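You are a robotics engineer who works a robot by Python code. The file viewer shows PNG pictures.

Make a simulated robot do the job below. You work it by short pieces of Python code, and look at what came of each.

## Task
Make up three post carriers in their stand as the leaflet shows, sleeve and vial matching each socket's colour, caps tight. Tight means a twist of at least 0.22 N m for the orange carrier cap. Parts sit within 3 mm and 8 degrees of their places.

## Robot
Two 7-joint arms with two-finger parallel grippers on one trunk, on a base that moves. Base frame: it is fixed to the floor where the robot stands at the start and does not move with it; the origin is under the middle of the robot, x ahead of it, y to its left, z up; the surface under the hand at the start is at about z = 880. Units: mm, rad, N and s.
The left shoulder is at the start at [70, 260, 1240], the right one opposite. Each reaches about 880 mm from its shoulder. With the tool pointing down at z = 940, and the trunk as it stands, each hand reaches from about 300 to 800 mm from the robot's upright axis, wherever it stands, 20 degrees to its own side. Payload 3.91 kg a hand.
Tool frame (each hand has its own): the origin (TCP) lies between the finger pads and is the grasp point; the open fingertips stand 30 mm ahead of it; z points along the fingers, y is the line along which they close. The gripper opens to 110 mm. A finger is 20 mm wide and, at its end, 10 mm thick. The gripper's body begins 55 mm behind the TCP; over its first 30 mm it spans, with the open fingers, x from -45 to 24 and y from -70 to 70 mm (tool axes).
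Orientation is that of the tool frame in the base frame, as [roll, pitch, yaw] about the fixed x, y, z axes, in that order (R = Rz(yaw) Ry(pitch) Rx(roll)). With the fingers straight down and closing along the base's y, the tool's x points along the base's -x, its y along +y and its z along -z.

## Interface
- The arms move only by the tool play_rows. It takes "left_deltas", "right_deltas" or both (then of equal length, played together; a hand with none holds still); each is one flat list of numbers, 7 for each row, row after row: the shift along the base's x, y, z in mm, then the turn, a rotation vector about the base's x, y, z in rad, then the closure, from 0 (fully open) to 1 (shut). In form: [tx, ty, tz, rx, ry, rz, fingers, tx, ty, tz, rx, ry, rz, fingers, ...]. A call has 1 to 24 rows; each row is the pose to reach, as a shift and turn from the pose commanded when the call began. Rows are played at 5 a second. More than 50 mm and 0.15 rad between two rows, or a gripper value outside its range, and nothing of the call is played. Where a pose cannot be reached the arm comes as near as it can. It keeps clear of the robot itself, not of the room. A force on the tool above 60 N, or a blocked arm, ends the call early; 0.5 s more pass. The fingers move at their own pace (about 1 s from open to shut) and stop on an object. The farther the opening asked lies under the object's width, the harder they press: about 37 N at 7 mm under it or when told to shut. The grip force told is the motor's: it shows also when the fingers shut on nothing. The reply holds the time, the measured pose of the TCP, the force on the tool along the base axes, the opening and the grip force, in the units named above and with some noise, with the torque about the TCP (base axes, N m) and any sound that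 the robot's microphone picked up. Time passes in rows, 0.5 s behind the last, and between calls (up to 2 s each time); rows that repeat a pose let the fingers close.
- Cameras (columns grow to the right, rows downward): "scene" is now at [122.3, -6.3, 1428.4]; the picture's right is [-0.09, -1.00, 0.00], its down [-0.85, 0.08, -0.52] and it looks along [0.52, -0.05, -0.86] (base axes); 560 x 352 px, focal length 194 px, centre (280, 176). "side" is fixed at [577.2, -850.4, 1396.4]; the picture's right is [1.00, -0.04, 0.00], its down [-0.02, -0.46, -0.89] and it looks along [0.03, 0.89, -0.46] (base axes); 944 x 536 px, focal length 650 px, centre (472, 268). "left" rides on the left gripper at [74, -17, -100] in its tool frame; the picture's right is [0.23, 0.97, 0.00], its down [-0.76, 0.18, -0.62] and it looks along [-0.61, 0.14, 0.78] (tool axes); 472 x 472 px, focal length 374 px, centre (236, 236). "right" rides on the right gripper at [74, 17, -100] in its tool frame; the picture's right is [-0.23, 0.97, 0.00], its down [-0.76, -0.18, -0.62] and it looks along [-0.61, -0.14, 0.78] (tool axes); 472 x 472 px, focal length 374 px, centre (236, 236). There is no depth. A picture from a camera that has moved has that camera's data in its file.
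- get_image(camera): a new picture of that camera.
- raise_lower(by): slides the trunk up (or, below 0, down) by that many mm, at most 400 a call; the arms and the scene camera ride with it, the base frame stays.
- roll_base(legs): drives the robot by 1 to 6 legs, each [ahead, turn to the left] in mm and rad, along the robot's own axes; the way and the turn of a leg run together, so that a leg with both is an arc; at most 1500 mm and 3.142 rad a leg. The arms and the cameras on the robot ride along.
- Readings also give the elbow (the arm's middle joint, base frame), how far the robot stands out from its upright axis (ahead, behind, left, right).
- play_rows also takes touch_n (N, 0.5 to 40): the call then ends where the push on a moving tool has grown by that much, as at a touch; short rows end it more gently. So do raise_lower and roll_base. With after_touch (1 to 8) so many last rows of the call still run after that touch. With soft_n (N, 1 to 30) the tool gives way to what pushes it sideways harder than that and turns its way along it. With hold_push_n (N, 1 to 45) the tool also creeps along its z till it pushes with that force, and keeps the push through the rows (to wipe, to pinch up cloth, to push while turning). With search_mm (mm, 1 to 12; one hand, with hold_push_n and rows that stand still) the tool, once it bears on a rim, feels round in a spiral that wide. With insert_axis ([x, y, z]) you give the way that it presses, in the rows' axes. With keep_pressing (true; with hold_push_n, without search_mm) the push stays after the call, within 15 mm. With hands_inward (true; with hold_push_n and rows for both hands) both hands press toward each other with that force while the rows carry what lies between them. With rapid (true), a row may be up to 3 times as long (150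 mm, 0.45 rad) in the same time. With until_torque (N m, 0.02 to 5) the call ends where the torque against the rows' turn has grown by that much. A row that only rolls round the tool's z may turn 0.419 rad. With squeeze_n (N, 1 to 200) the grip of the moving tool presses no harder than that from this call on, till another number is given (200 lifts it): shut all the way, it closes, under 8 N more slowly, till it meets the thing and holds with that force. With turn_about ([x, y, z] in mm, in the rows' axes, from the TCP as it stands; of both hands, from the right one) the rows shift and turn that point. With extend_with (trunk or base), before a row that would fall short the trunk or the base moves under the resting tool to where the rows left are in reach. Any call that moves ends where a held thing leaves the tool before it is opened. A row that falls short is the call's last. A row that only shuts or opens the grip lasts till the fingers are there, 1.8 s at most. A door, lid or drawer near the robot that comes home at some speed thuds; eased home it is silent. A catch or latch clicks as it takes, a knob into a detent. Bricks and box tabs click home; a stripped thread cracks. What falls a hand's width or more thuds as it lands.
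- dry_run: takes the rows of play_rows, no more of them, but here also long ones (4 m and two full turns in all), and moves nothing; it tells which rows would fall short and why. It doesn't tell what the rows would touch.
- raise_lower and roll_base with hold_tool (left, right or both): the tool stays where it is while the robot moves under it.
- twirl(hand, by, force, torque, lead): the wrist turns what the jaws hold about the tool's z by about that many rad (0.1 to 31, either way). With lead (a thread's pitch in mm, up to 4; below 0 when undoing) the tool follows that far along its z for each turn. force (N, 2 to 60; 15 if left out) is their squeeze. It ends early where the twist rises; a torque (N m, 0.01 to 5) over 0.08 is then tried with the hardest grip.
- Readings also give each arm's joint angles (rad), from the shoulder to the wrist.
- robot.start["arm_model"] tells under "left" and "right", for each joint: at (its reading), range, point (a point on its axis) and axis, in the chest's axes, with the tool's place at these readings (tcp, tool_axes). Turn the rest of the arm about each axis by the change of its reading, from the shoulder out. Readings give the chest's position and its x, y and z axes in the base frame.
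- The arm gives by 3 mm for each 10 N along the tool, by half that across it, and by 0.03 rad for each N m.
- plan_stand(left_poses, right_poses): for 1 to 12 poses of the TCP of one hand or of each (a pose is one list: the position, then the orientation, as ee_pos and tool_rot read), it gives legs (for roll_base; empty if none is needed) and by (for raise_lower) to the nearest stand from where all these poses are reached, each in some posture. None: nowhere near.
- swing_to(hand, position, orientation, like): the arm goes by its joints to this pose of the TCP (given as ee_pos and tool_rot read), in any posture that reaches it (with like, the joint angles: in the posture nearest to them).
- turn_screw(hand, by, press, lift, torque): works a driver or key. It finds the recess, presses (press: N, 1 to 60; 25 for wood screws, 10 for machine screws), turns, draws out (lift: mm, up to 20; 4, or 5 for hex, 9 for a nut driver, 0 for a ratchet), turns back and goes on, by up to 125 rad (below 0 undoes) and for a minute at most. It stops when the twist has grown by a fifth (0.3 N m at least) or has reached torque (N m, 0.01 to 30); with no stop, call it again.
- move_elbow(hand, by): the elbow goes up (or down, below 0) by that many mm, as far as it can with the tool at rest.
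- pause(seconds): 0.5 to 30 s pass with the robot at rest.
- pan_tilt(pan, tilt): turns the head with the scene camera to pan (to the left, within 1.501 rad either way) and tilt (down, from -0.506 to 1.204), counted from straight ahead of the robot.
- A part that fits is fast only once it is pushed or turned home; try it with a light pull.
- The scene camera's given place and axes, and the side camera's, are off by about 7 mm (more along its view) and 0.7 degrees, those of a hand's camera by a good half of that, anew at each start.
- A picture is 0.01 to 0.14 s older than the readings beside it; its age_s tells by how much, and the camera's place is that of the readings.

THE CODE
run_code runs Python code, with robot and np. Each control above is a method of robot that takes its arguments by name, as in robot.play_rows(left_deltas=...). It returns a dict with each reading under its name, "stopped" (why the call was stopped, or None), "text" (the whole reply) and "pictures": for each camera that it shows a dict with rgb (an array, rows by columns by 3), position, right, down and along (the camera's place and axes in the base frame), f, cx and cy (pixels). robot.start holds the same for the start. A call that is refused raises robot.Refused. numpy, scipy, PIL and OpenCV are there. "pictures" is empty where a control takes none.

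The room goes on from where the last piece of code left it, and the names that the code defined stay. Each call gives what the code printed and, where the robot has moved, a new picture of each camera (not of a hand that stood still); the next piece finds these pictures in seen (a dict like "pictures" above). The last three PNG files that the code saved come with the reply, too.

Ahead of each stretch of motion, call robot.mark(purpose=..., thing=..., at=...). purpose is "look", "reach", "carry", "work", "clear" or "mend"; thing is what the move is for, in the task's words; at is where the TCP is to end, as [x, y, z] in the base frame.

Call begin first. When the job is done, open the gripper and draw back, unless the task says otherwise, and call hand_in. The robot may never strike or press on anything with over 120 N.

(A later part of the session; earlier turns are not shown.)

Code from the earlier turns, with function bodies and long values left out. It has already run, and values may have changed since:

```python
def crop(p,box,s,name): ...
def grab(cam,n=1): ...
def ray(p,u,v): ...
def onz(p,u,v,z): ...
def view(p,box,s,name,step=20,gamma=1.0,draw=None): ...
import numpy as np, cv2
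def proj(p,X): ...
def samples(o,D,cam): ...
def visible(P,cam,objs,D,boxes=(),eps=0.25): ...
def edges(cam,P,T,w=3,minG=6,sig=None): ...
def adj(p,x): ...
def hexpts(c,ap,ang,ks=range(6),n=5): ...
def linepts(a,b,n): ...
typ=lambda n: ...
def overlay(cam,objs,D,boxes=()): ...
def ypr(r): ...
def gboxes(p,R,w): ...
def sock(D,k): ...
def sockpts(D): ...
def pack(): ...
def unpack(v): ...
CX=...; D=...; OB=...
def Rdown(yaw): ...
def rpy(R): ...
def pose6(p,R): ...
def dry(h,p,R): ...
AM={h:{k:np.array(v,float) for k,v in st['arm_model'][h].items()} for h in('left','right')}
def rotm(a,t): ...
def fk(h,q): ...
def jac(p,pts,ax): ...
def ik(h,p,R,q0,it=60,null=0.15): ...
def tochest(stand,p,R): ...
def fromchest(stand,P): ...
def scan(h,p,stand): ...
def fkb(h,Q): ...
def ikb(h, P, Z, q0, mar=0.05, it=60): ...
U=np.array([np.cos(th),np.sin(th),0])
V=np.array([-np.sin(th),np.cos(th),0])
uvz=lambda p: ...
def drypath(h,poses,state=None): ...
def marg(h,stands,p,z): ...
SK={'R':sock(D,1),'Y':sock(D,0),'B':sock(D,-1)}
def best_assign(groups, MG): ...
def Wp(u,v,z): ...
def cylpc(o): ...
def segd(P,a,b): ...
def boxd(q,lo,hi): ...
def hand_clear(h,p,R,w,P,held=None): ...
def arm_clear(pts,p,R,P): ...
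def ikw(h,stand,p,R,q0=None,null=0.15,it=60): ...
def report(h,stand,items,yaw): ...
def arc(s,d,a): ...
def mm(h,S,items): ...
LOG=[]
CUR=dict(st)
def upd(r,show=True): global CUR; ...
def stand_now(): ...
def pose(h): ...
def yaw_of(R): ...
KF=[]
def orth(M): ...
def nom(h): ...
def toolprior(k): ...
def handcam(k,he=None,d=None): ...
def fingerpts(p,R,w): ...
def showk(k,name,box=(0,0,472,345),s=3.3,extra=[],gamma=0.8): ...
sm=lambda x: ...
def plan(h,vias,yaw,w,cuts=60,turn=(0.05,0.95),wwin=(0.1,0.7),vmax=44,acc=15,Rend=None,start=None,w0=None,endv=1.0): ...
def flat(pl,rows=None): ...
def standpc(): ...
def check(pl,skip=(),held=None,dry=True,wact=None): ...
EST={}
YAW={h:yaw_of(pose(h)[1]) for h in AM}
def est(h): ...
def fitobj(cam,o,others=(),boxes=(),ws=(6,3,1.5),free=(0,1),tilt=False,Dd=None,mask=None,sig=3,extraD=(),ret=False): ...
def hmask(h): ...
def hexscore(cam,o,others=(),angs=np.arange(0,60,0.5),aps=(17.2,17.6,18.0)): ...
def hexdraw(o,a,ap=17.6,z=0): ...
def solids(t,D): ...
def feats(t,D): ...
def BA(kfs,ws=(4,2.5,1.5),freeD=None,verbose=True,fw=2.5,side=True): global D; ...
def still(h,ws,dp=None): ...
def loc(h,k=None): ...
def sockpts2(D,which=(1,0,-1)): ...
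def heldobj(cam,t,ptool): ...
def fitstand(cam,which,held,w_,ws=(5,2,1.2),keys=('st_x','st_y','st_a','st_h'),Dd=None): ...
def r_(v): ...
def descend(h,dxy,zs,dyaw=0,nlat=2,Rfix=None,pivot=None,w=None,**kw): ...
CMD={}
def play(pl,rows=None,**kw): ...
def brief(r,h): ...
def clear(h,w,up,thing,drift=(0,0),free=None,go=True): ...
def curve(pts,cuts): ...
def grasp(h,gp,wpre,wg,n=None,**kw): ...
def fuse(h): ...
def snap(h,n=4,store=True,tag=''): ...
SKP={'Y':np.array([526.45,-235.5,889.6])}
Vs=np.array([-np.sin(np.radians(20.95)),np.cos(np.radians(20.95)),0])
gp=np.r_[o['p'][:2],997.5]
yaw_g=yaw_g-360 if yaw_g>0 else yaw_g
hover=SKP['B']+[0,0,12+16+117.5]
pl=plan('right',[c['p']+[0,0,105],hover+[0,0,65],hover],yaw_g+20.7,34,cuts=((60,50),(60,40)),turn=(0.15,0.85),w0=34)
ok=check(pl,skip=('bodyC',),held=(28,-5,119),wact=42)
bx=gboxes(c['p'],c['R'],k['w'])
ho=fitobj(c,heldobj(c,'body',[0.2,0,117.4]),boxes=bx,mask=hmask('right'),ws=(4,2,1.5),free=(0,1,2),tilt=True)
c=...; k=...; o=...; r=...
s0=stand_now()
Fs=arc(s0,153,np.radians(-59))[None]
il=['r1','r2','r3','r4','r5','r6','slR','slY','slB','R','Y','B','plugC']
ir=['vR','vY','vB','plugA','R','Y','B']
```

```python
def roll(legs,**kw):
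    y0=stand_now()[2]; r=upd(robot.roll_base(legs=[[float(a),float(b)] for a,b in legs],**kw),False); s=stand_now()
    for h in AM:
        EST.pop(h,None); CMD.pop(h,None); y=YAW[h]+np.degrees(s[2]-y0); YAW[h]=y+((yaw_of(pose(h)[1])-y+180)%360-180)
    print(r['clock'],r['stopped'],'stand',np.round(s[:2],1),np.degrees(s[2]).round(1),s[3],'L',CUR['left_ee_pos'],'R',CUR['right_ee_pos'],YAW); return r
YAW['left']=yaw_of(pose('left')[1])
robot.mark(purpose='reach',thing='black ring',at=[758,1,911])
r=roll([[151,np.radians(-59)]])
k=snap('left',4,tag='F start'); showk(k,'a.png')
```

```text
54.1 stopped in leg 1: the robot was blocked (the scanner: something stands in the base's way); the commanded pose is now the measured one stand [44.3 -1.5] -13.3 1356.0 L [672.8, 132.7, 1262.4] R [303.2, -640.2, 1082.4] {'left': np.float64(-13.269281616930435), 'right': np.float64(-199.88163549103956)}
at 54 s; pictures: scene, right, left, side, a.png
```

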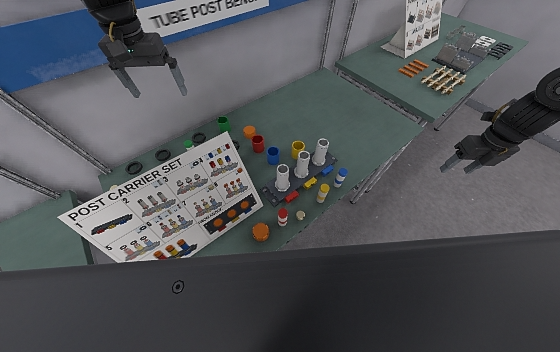

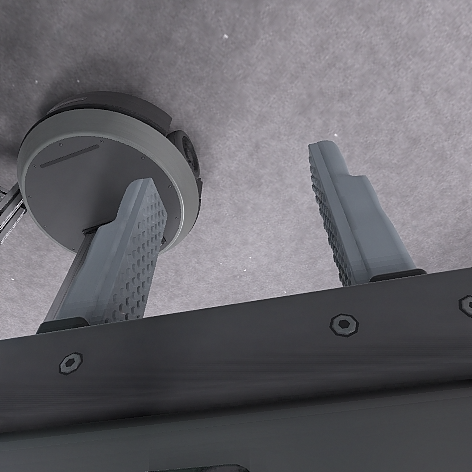

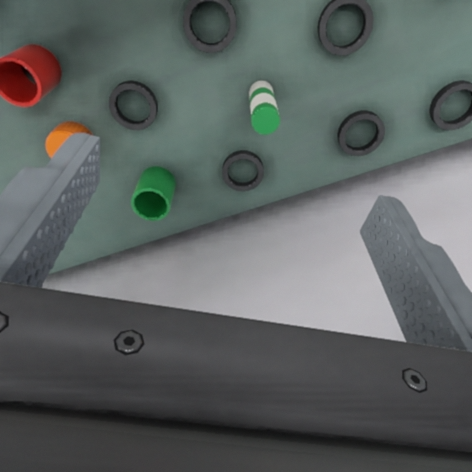

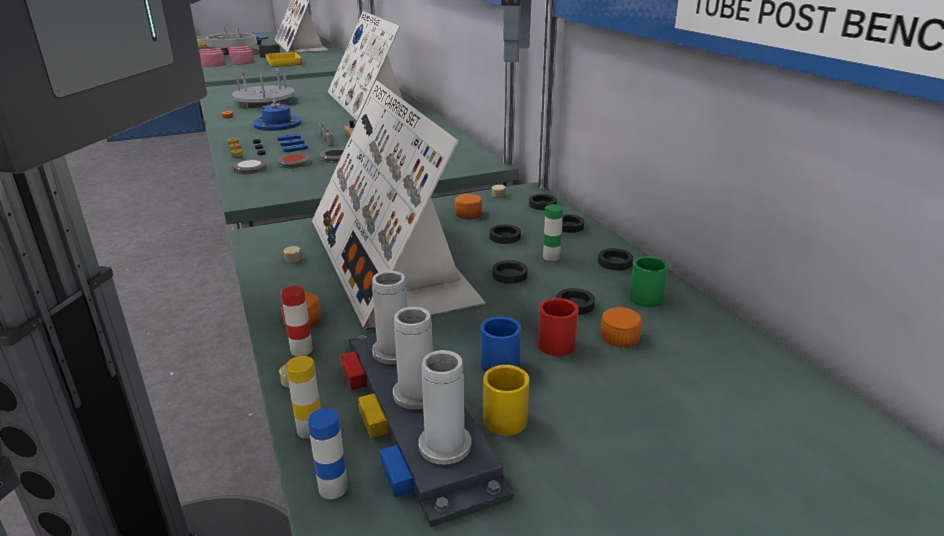

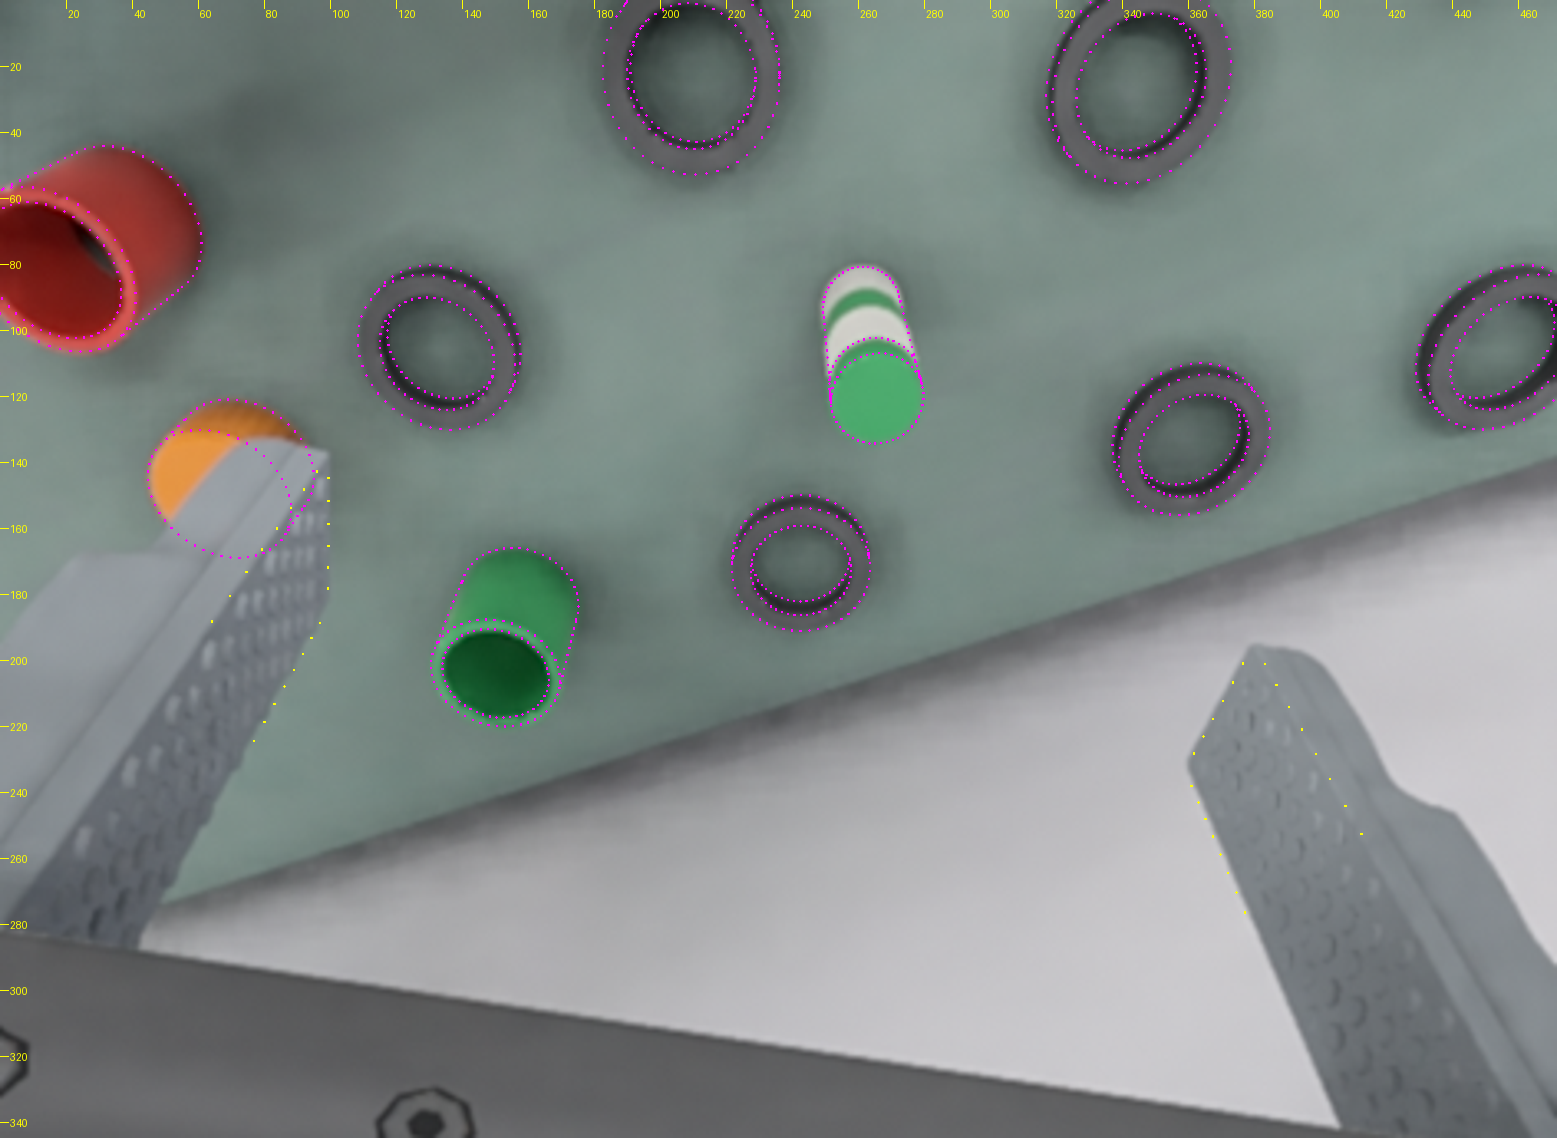

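```python
print(r['text'])
kr=snap('right',6,store=False); cr=handcam(kr)
view(cr,(0,60,240,300),6,'a.png',gamma=0.6)
sc=grab('scene',6); sc=adj(sc,np.zeros(6)); view(sc,(280,90,480,260),7,'b.png',gamma=0.6)
scN=LOG[1]['pictures'].get('scene'); print(scN is None)
view(handcam([x for x in KF if x['tag']=='hover bodyA'][0]),(0,0,472,340),3,'c.png',gamma=0.6)
```

```text
clock: 54.1
left_ee_pos: [672.8, 132.7, 1262.4]
left_tool_rot: [-3.141, 0.0, 2.91]
left_contact_force: [0.5, -0.4, 0.4]
left_wrist_torque: [0.02, -0.01, -0.01]
left_width: 110.3
left_gripper_force: 0.1
left_joint angles: [2.11, 0.469, -2.007, 1.436, -1.47, 0.494, 2.456]
left_elbow: [504.0, 306.6, 1526.6]
right_ee_pos: [303.2, -640.2, 1082.4]
right_tool_rot: [-3.14, 0.0, -0.347]
right_contact_force: [-0.8, 0.9, -1.1]
right_wrist_torque: [0.0, -0.03, -0.03]
right_width: 62.4
right_gripper_force: 0.2
right_joint angles: [1.997, 1.346, -2.136, 1.796, -1.407, 0.059, -1.026]
right_elbow: [71.8, -651.4, 1388.9]
trunk travel left (down, up): [-866.0, 74.0]
robot x, y, heading: [44.6, -1.0, -0.229]
stands out: [636.0, 284.0, 488.0, 694.0]
chest position: [44.3, -1.5, 1356.0]
chest axes: [[0.9733, -0.2297, -0.0002], [0.2297, 0.9733, 0.0002], [0.0002, -0.0002, 1.0]]
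head pan, tilt: [-0.087, 1.026]
stops so far: 1
stopped in leg 1: the robot was blocked (the scanner: something stands in the base's way); the commanded pose is now the measured one
True
at 54 s; pictures: a.png, b.png, c.png
```

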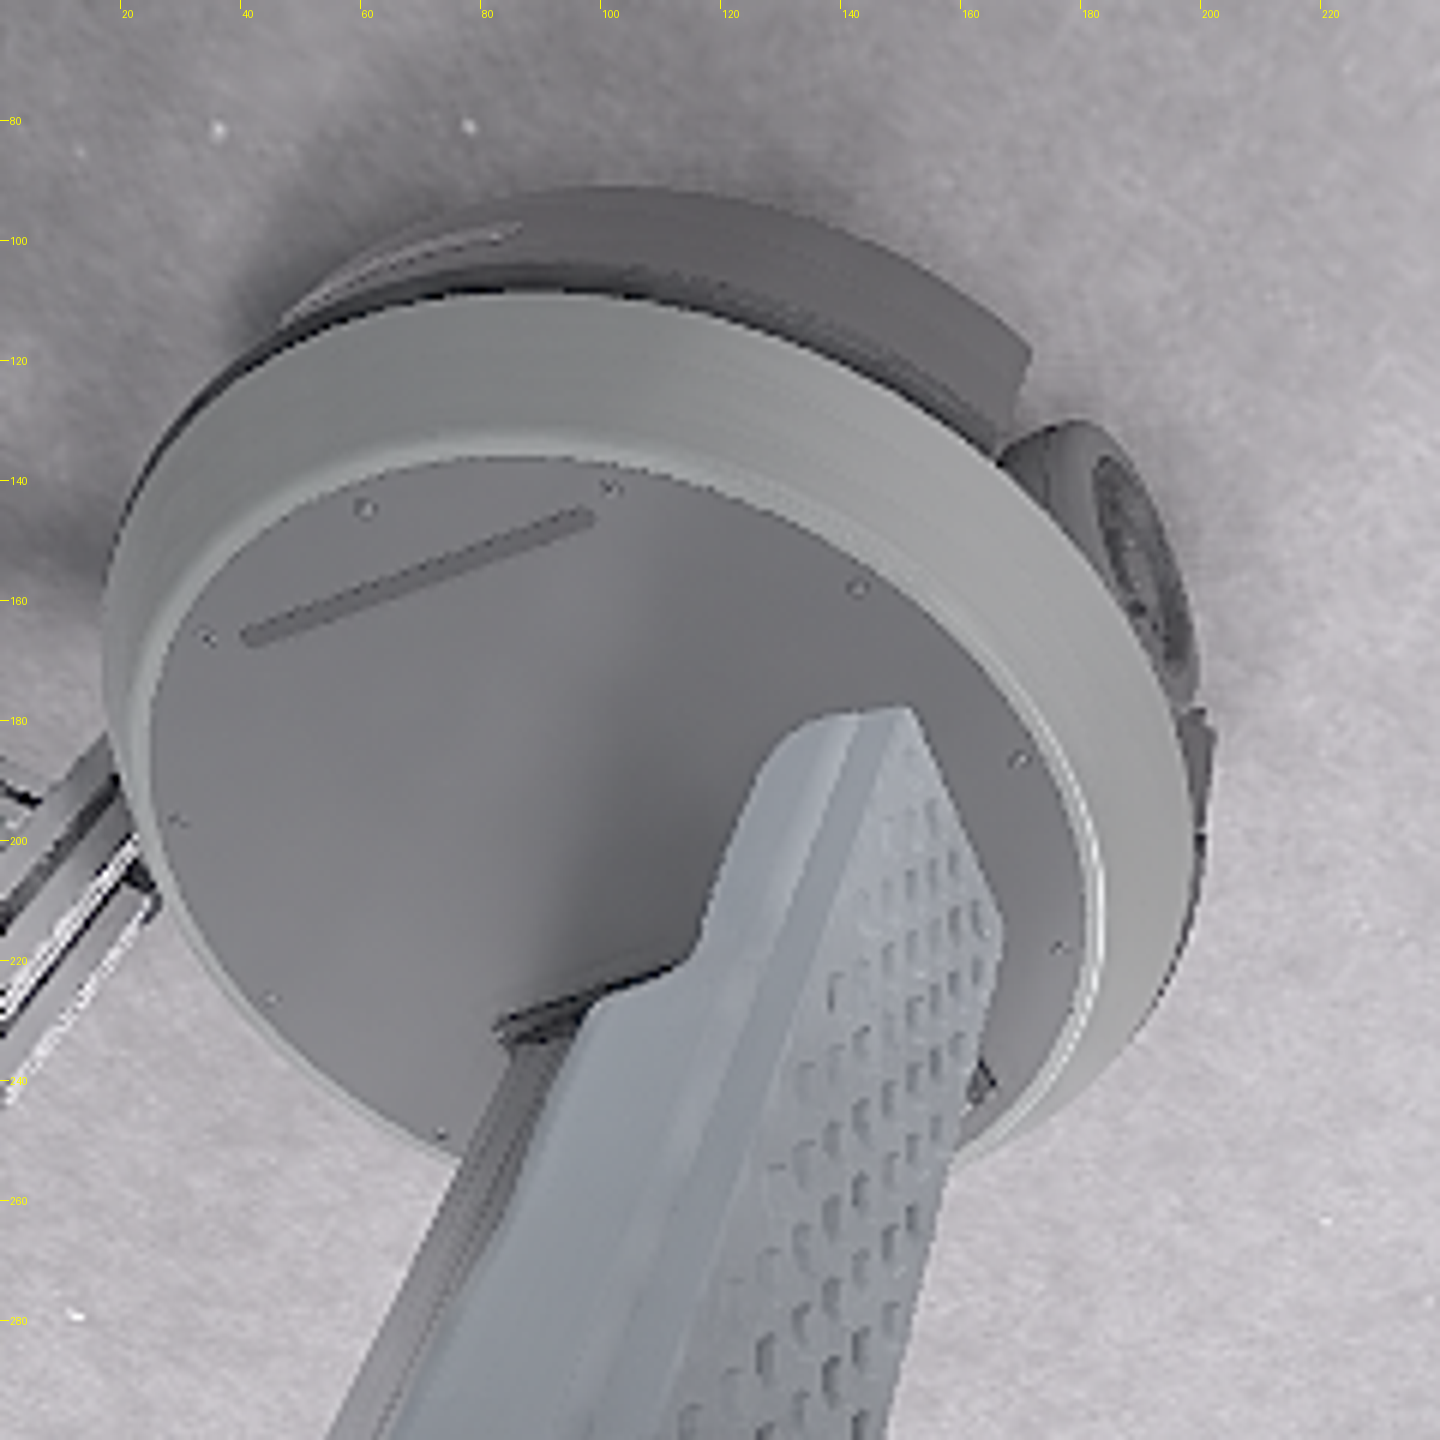

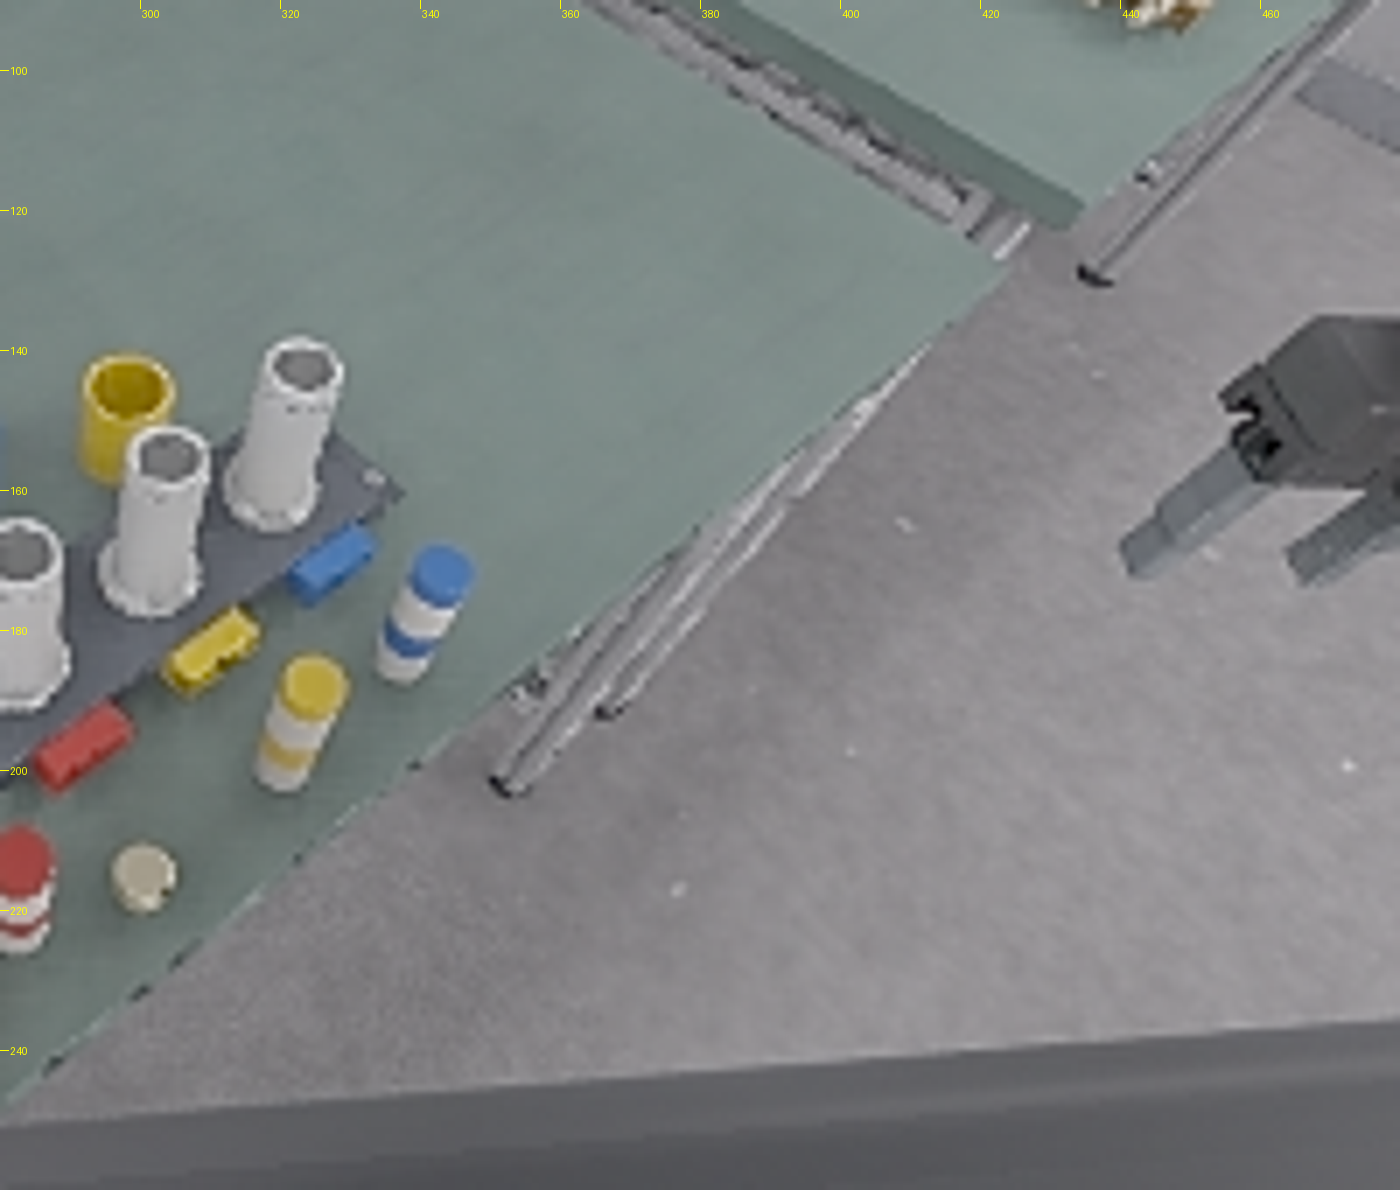

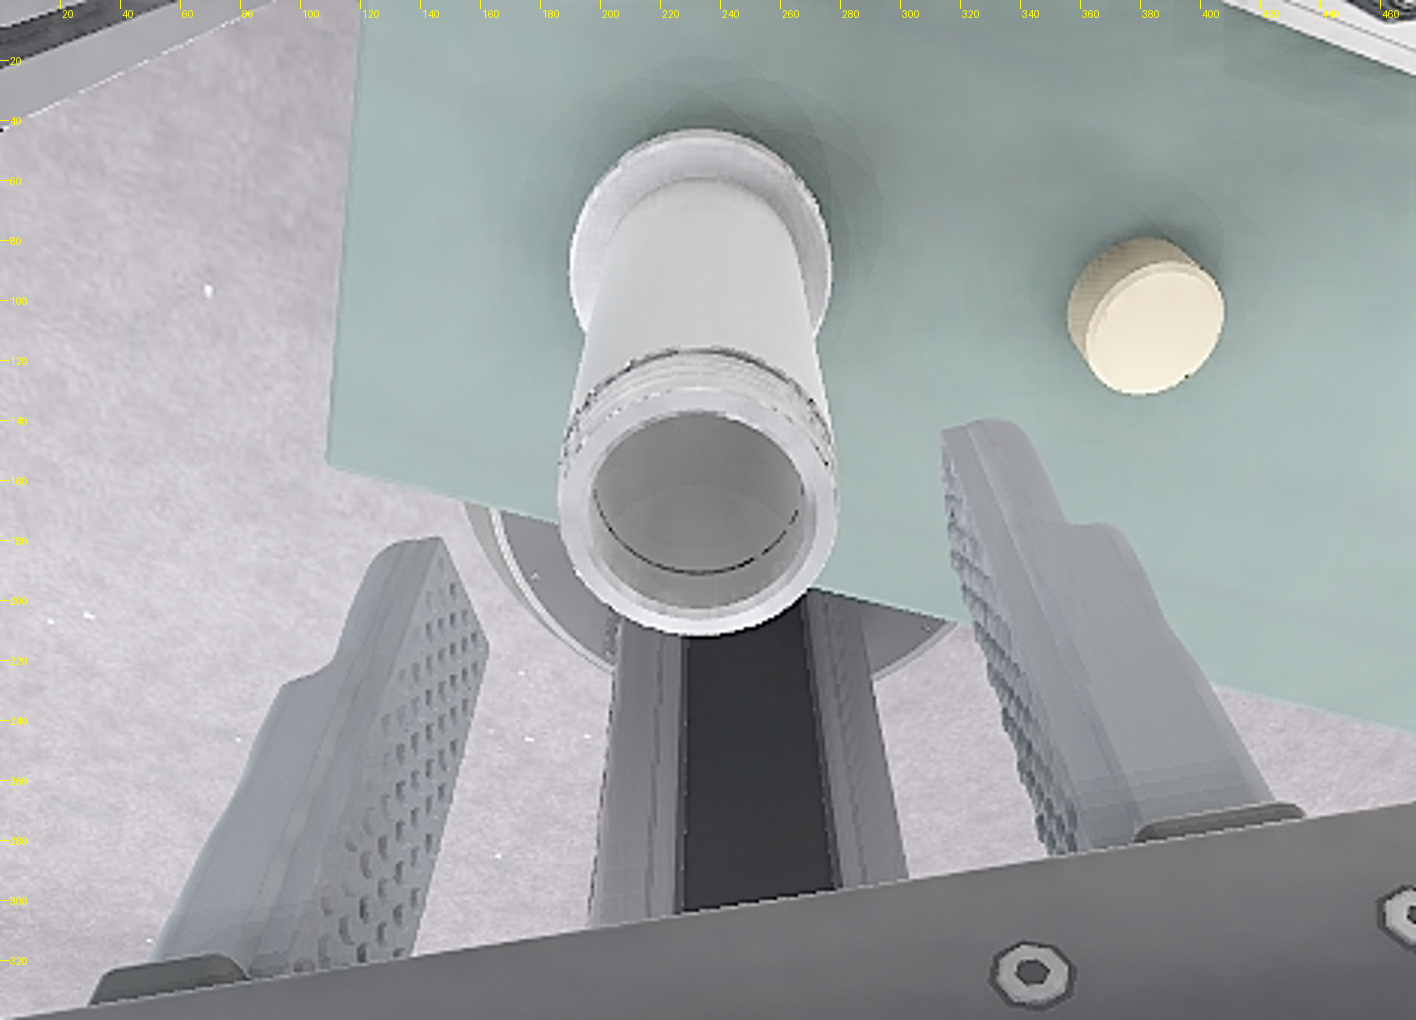

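```python
print('neighbour foot',uvz(onz(cr,24,209,0)))
for uv in((17.5,182),(8,192),(0,203),(22,199),(0,227),(19,190),(0,213)):
    o_,d_=ray(cr,*uv); print(uv,[tuple(uvz(o_+d_*(u0-o_@U)/(d_@U)).tolist()) for u0 in(260,283,300)])
s=stand_now(); a=np.linspace(0,2*np.pi,200)
dr=[(np.c_[s[0]+R_*np.cos(a),s[1]+R_*np.sin(a),z+0*a],col) for R_,z,col in((265,200,(255,0,0)),(284,200,(0,255,0)))]
for du in(-20,20):
    for dv in(-20,20): dr.append((np.array([Wp(283+du,195+dv,z) for z in range(0,500,10)]),(255,0,255)))
view(cr,(0,60,240,300),6,'a.png',gamma=0.6,draw=dr)
for hd in(-31,-33,-35):
  for dd in(40,50,60):
    Fs=arc(arc(s,0,np.radians(hd)-s[2]),dd,0)[None]
    print(hd,dd,Fs[0,:2],'leg dist',np.hypot(Fs[0,:2]@U[:2]-283,Fs[0,:2]@V[:2]-195).round(),np.hypot(np.array(s[:2])@U[:2]-283,np.array(s[:2])@V[:2]-195).round(),dict(zip(il[2:],mm('left',Fs,il[2:]).ravel().round().tolist())),dict(zip(ir,mm('right',Fs,ir).ravel().round().tolist())))
```

```text
neighbour foot [274. 376.   0.]
(17.5, 182) [(260.0, -46.0, 358.0), (283.0, 59.0, 239.0), (300.0, 136.0, 151.0)]
(8, 192) [(260.0, -51.0, 412.0), (283.0, 53.0, 301.0), (300.0, 129.0, 218.0)]
(0, 203) [(260.0, -39.0, 445.0), (283.0, 67.0, 338.0), (300.0, 145.0, 259.0)]
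(22, 199) [(260.0, 140.0, 207.0), (283.0, 271.0, 67.0), (300.0, 368.0, -37.0)]
(0, 227) [(260.0, 147.0, 343.0), (283.0, 279.0, 222.0), (300.0, 376.0, 133.0)]
(19, 190) [(260.0, 27.0, 302.0), (283.0, 141.0, 175.0), (300.0, 226.0, 81.0)]
(0, 213) [(260.0, 31.0, 407.0), (283.0, 146.0, 295.0), (300.0, 231.0, 212.0)]
-31 40 [ 78.59 -22.1 ] leg dist 327.0 322.0 {'r3': 87.0, 'r4': 89.0, 'r5': 39.0, 'r6': 102.0, 'slR': 108.0, 'slY': 66.0, 'slB': 142.0, 'R': 98.0, 'Y': 135.0, 'B': 41.0, 'plugC': 141.0} {'vR': 23.0, 'vY': 123.0, 'vB': 168.0, 'plugA': 92.0, 'R': 36.0, 'Y': 58.0, 'B': 55.0}
-31 50 [ 87.16 -27.25] leg dist 329.0 322.0 {'r3': 94.0, 'r4': 94.0, 'r5': 47.0, 'r6': 112.0, 'slR': 118.0, 'slY': 75.0, 'slB': 152.0, 'R': 89.0, 'Y': 142.0, 'B': 48.0, 'plugC': 143.0} {'vR': 13.0, 'vY': 114.0, 'vB': 158.0, 'plugA': 85.0, 'R': 36.0, 'Y': 63.0, 'B': 62.0}
-31 60 [ 95.73 -32.4 ] leg dist 331.0 322.0 {'r3': 101.0, 'r4': 99.0, 'r5': 56.0, 'r6': 121.0, 'slR': 128.0, 'slY': 84.0, 'slB': 162.0, 'R': 80.0, 'Y': 148.0, 'B': 55.0, 'plugC': 146.0} {'vR': 3.0, 'vY': 106.0, 'vB': 149.0, 'plugA': 77.0, 'R': 36.0, 'Y': 68.0, 'B': 69.0}
-33 40 [ 77.85 -23.29] leg dist 328.0 322.0 {'r3': 91.0, 'r4': 92.0, 'r5': 46.0, 'r6': 110.0, 'slR': 117.0, 'slY': 76.0, 'slB': 153.0, 'R': 87.0, 'Y': 149.0, 'B': 56.0, 'plugC': 139.0} {'vR': 14.0, 'vY': 132.0, 'vB': 170.0, 'plugA': 82.0, 'R': 20.0, 'Y': 43.0, 'B': 40.0}
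-33 50 [ 86.23 -28.73] leg dist 330.0 322.0 {'r3': 98.0, 'r4': 99.0, 'r5': 55.0, 'r6': 120.0, 'slR': 127.0, 'slY': 85.0, 'slB': 163.0, 'R': 78.0, 'Y': 156.0, 'B': 63.0, 'plugC': 142.0} {'vR': 9.0, 'vY': 124.0, 'vB': 168.0, 'plugA': 75.0, 'R': 20.0, 'Y': 48.0, 'B': 48.0}
-33 60 [ 94.62 -34.18] leg dist 333.0 322.0 {'r3': 105.0, 'r4': 104.0, 'r5': 64.0, 'r6': 130.0, 'slR': 137.0, 'slY': 95.0, 'slB': 172.0, 'R': 70.0, 'Y': 161.0, 'B': 70.0, 'plugC': 146.0} {'vR': -0.0, 'vY': 116.0, 'vB': 159.0, 'plugA': 69.0, 'R': 20.0, 'Y': 52.0, 'B': 55.0}
-35 40 [ 77.07 -24.44] leg dist 329.0 322.0 {'r3': 96.0, 'r4': 95.0, 'r5': 55.0, 'r6': 119.0, 'slR': 127.0, 'slY': 86.0, 'slB': 166.0, 'R': 77.0, 'Y': 164.0, 'B': 72.0, 'plugC': 138.0} {'vR': 6.0, 'vY': 140.0, 'vB': 155.0, 'plugA': 71.0, 'R': 4.0, 'Y': 28.0, 'B': 27.0}
-35 50 [ 85.26 -30.18] leg dist 332.0 322.0 {'r3': 104.0, 'r4': 100.0, 'r5': 64.0, 'r6': 129.0, 'slR': 137.0, 'slY': 95.0, 'slB': 175.0, 'R': 68.0, 'Y': 161.0, 'B': 78.0, 'plugC': 141.0} {'vR': -1.0, 'vY': 132.0, 'vB': 161.0, 'plugA': 66.0, 'R': 4.0, 'Y': 32.0, 'B': 33.0}
-35 60 [ 93.45 -35.91] leg dist 335.0 322.0 {'r3': 111.0, 'r4': 104.0, 'r5': 72.0, 'r6': 138.0, 'slR': 147.0, 'slY': 105.0, 'slB': 183.0, 'R': 58.0, 'Y': 152.0, 'B': 85.0, 'plugC': 144.0} {'vR': -8.0, 'vY': 122.0, 'vB': 166.0, 'plugA': 59.0, 'R': 4.0, 'Y': 37.0, 'B': 40.0}
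at 54 s; pictures: a.png
```

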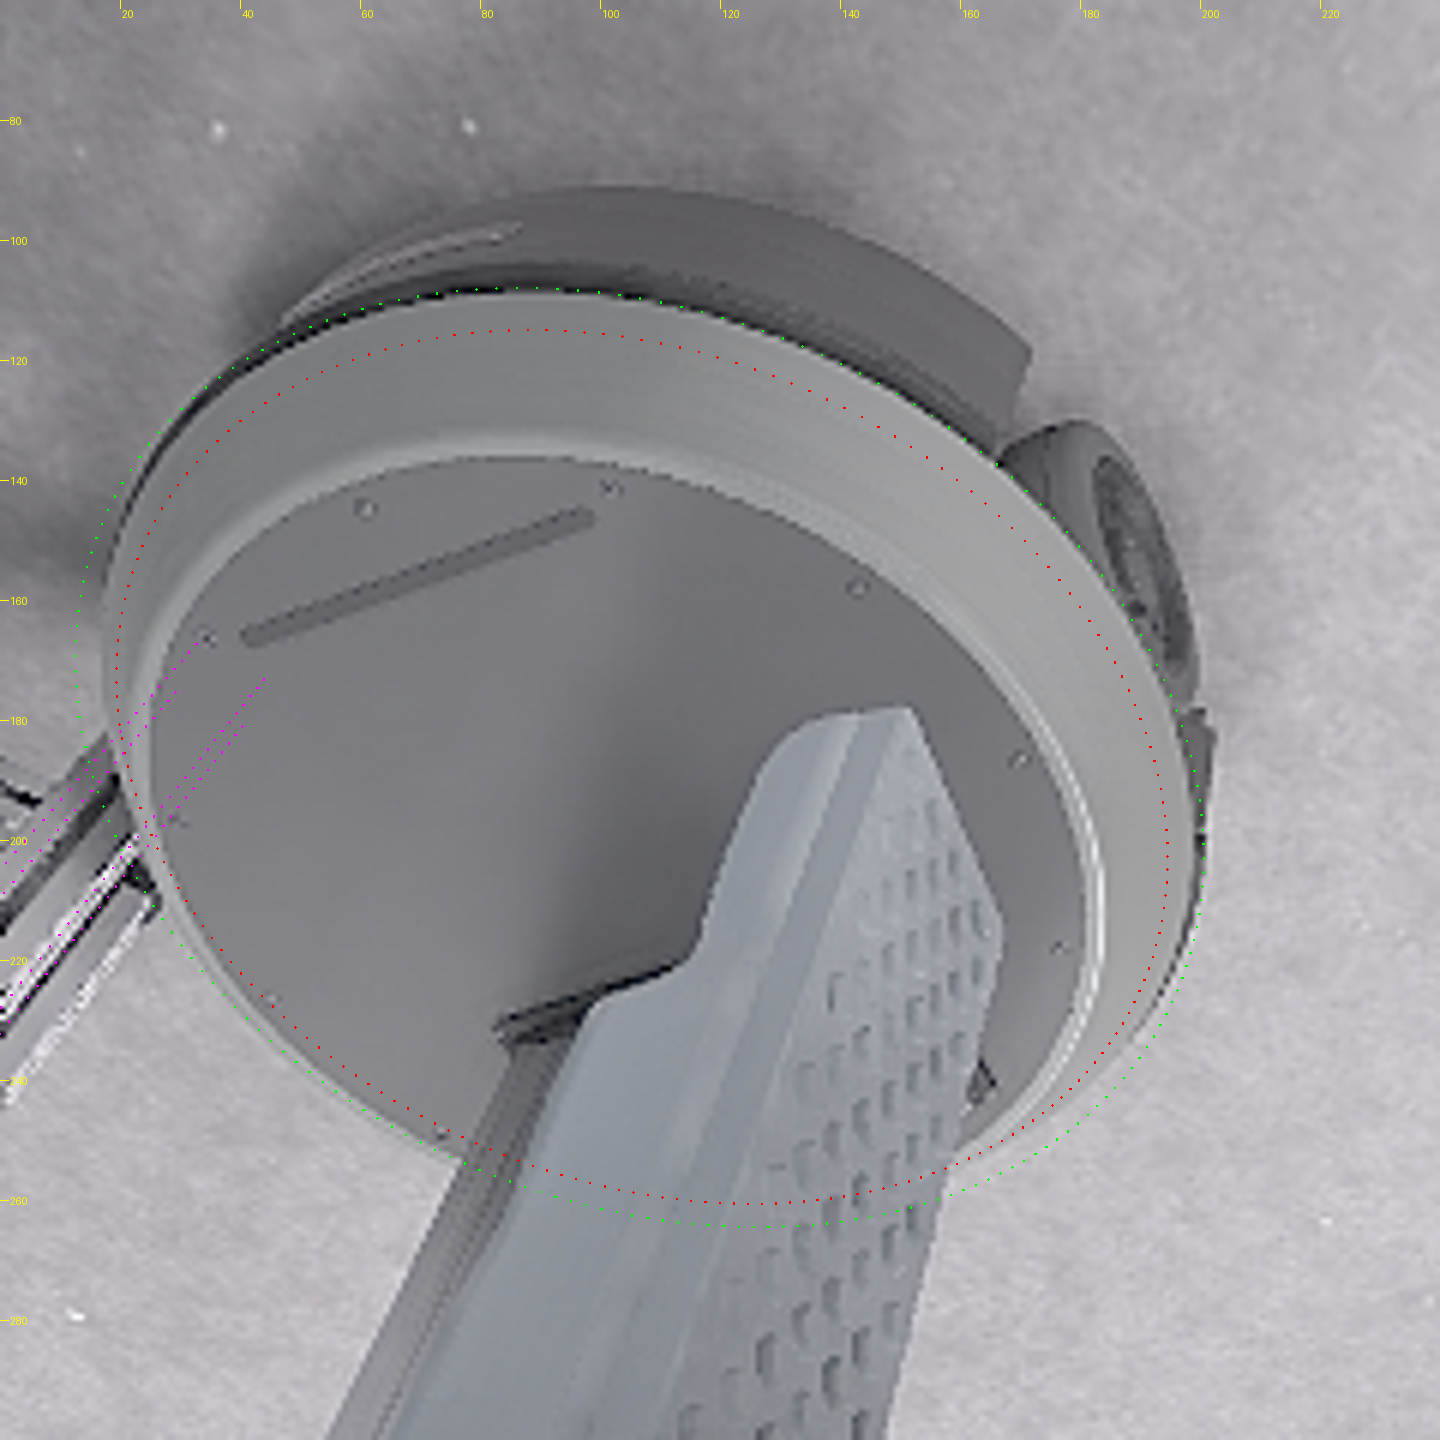

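```python
robot.mark(purpose='mend',thing='black ring',at=[758,1,911])
r=roll([[0,np.radians(-31.2)-stand_now()[2]],[42,0]])
k=snap('left',4,tag='F start2'); showk(k,'a.png')
```

```text
56.3 stopped in leg 1: the robot was blocked (the scanner: something stands in the base's way); the commanded pose is now the measured one stand [44.3 -1.4] -13.9 1356.0 L [674.2, 125.8, 1261.2] R [296.9, -642.2, 1083.1] {'left': np.float64(-13.899535191574353), 'right': np.float64(-200.68377640422267)}
at 56 s; pictures: scene, right, left, side, a.png
```

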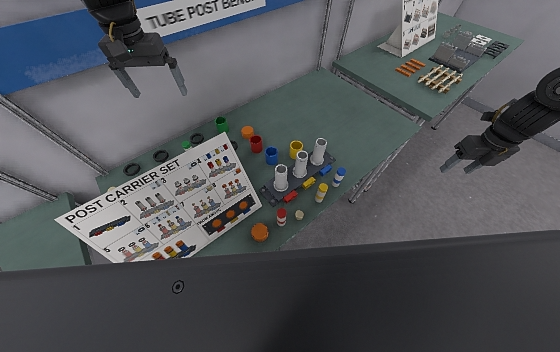

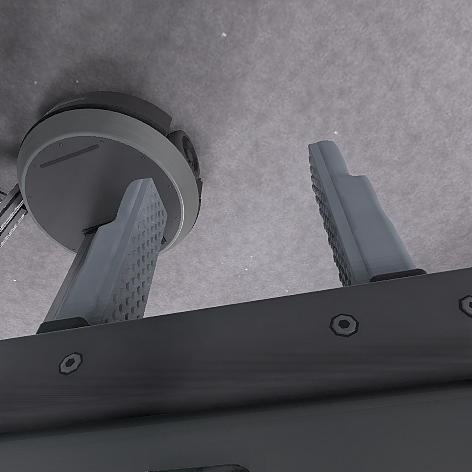

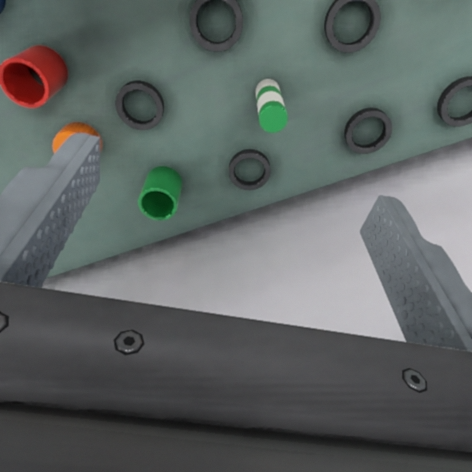

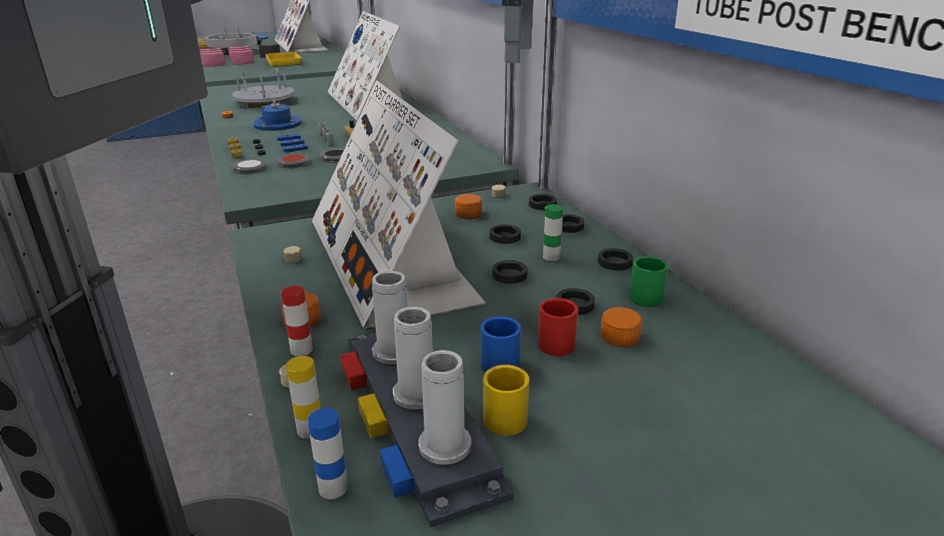

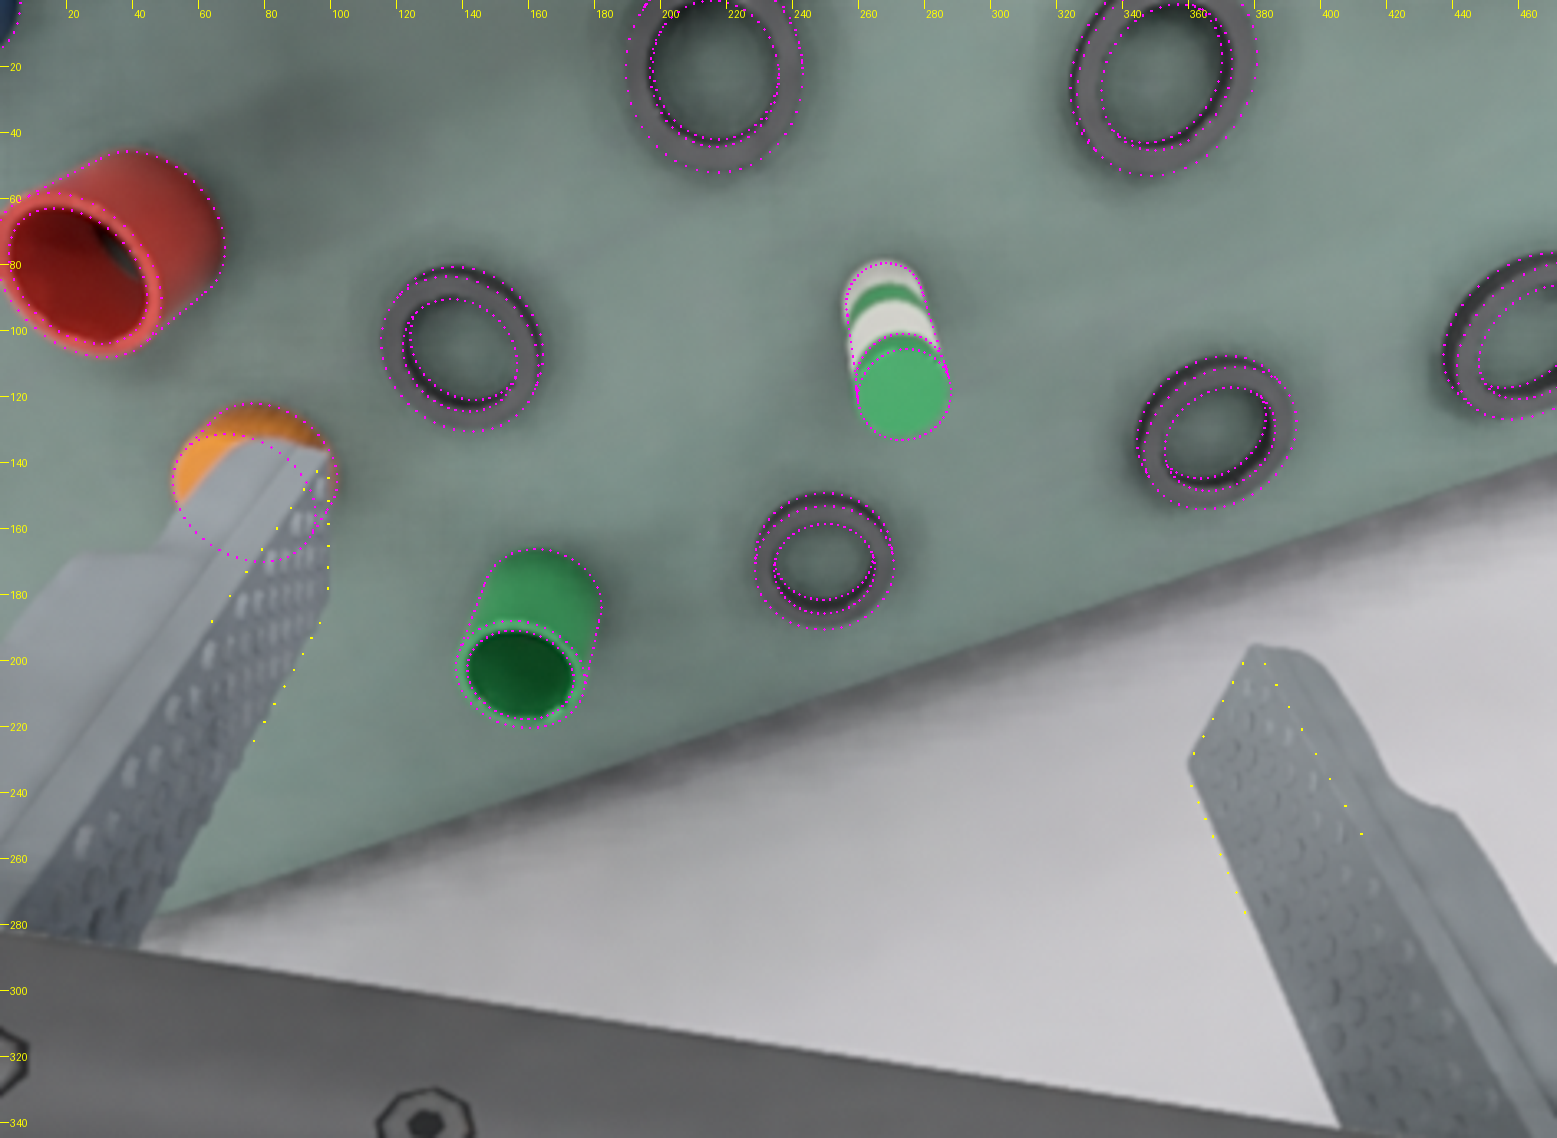

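```python
s=stand_now(); hx=np.array([np.cos(s[2]),np.sin(s[2]),0]); hy=np.array([-hx[1],hx[0],0]); o0=np.array([s[0],s[1],0])
o_,d_=ray(cr,190.5,153); hx0=np.array([np.cos(np.radians(-13.3)),np.sin(np.radians(-13.3)),0]); P=o_+d_*((o0-o_)@hx0)/(d_@hx0); print('hub',(P-o0)@hy,P[2])
LEG=Wp(283,195,0)
il=['r3','r4','r5','r6','slY','R','Y','B','plugC']
for back in(60,80,100):
  for hd in(-27,-29,-31):
    s1=arc(s,-back,0); s2=arc(s1,0,np.radians(hd)-s1[2]); n_=np.array([-np.sin(s2[2]),np.cos(s2[2])]); lat=(LEG[:2]-s2[:2])@n_
    best=None
    for dd in range(70,200,10):
        Fs=arc(s2,dd,0)[None]; ml=mm('left',Fs,il).ravel(); mr=mm('right',Fs,ir).ravel(); sc_=min(ml.min()-10,mr.min()+10)
        if best is None or sc_>best[0]: best=(sc_,dd,Fs[0,:2],dict(zip(il,ml.round().tolist())),dict(zip(ir,mr.round().tolist())))
    print(back,hd,'turn dist %.0f lat %.0f'%(np.linalg.norm(LEG[:2]-s1[:2]),lat),best[1:])
```

```text
hub -262.30260182879715 67.5845937579636
60 -27 turn dist 341 lat 335 (110, array([ 84.08, -36.89]), {'r3': 79.0, 'r4': 79.0, 'r5': 32.0, 'r6': 97.0, 'slY': 64.0, 'R': 101.0, 'Y': 124.0, 'B': 31.0, 'plugC': 132.0}, {'vR': 15.0, 'vY': 101.0, 'vB': 142.0, 'plugA': 90.0, 'R': 54.0, 'Y': 84.0, 'B': 85.0})
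60 -29 turn dist 341 lat 337 (110, array([ 82.27, -40.28]), {'r3': 81.0, 'r4': 83.0, 'r5': 36.0, 'r6': 104.0, 'slY': 72.0, 'R': 91.0, 'Y': 140.0, 'B': 46.0, 'plugC': 132.0}, {'vR': 12.0, 'vY': 111.0, 'vB': 152.0, 'plugA': 82.0, 'R': 36.0, 'Y': 66.0, 'B': 69.0})
60 -31 turn dist 341 lat 339 (100, array([ 71.78, -38.46]), {'r3': 76.0, 'r4': 75.0, 'r5': 32.0, 'r6': 100.0, 'slY': 74.0, 'R': 88.0, 'Y': 149.0, 'B': 55.0, 'plugC': 124.0}, {'vR': 11.0, 'vY': 130.0, 'vB': 170.0, 'plugA': 77.0, 'R': 18.0, 'Y': 44.0, 'B': 45.0})
80 -27 turn dist 350 lat 340 (130, array([ 82.48, -41.16]), {'r3': 77.0, 'r4': 77.0, 'r5': 30.0, 'r6': 98.0, 'slY': 65.0, 'R': 99.0, 'Y': 128.0, 'B': 34.0, 'plugC': 129.0}, {'vR': 15.0, 'vY': 103.0, 'vB': 143.0, 'plugA': 88.0, 'R': 50.0, 'Y': 80.0, 'B': 82.0})
80 -29 turn dist 350 lat 343 (130, array([ 80.35, -45.16]), {'r3': 78.0, 'r4': 79.0, 'r5': 35.0, 'r6': 102.0, 'slY': 75.0, 'R': 88.0, 'Y': 144.0, 'B': 50.0, 'plugC': 128.0}, {'vR': 11.0, 'vY': 113.0, 'vB': 153.0, 'plugA': 78.0, 'R': 31.0, 'Y': 62.0, 'B': 65.0})
80 -31 turn dist 350 lat 345 (120, array([ 69.51, -43.94]), {'r3': 73.0, 'r4': 71.0, 'r5': 31.0, 'r6': 100.0, 'slY': 76.0, 'R': 85.0, 'Y': 154.0, 'B': 60.0, 'plugC': 119.0}, {'vR': 8.0, 'vY': 133.0, 'vB': 171.0, 'plugA': 72.0, 'R': 12.0, 'Y': 40.0, 'B': 41.0})
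100 -27 turn dist 359 lat 345 (150, array([ 80.89, -45.42]), {'r3': 74.0, 'r4': 74.0, 'r5': 28.0, 'r6': 97.0, 'slY': 66.0, 'R': 97.0, 'Y': 131.0, 'B': 37.0, 'plugC': 125.0}, {'vR': 14.0, 'vY': 105.0, 'vB': 144.0, 'plugA': 85.0, 'R': 45.0, 'Y': 76.0, 'B': 80.0})
100 -29 turn dist 359 lat 348 (150, array([ 78.44, -50.04]), {'r3': 75.0, 'r4': 74.0, 'r5': 34.0, 'r6': 101.0, 'slY': 78.0, 'R': 84.0, 'Y': 148.0, 'B': 54.0, 'plugC': 123.0}, {'vR': 9.0, 'vY': 116.0, 'vB': 154.0, 'plugA': 74.0, 'R': 26.0, 'Y': 58.0, 'B': 62.0})
100 -31 turn dist 359 lat 351 (140, array([ 67.25, -49.43]), {'r3': 70.0, 'r4': 67.0, 'r5': 30.0, 'r6': 100.0, 'slY': 79.0, 'R': 82.0, 'Y': 159.0, 'B': 65.0, 'plugC': 113.0}, {'vR': 4.0, 'vY': 135.0, 'vB': 167.0, 'plugA': 67.0, 'R': 6.0, 'Y': 35.0, 'B': 38.0})
at 56 s; pictures: none, as the robot has not moved
```

```python
robot.mark(purpose='mend',thing='black ring',at=[758,1,911])
r=roll([[-80,0],[0,np.radians(-28.5)-stand_now()[2]],[130,0]])
k=snap('left',4,tag='F start3'); showk(k,'a.png')
```

```text
61.5 stopped in leg 3: the robot was blocked (the scanner: something stands in the base's way); the commanded pose is now the measured one stand [0.9 0.2] -28.3 1356.6 L [642.6, -33.7, 1260.7] R [87.2, -685.1, 1082.6] {'left': np.float64(-28.338071628871113), 'right': np.float64(-214.9504255029802)}
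at 62 s; pictures: scene, right, left, side, a.png
```

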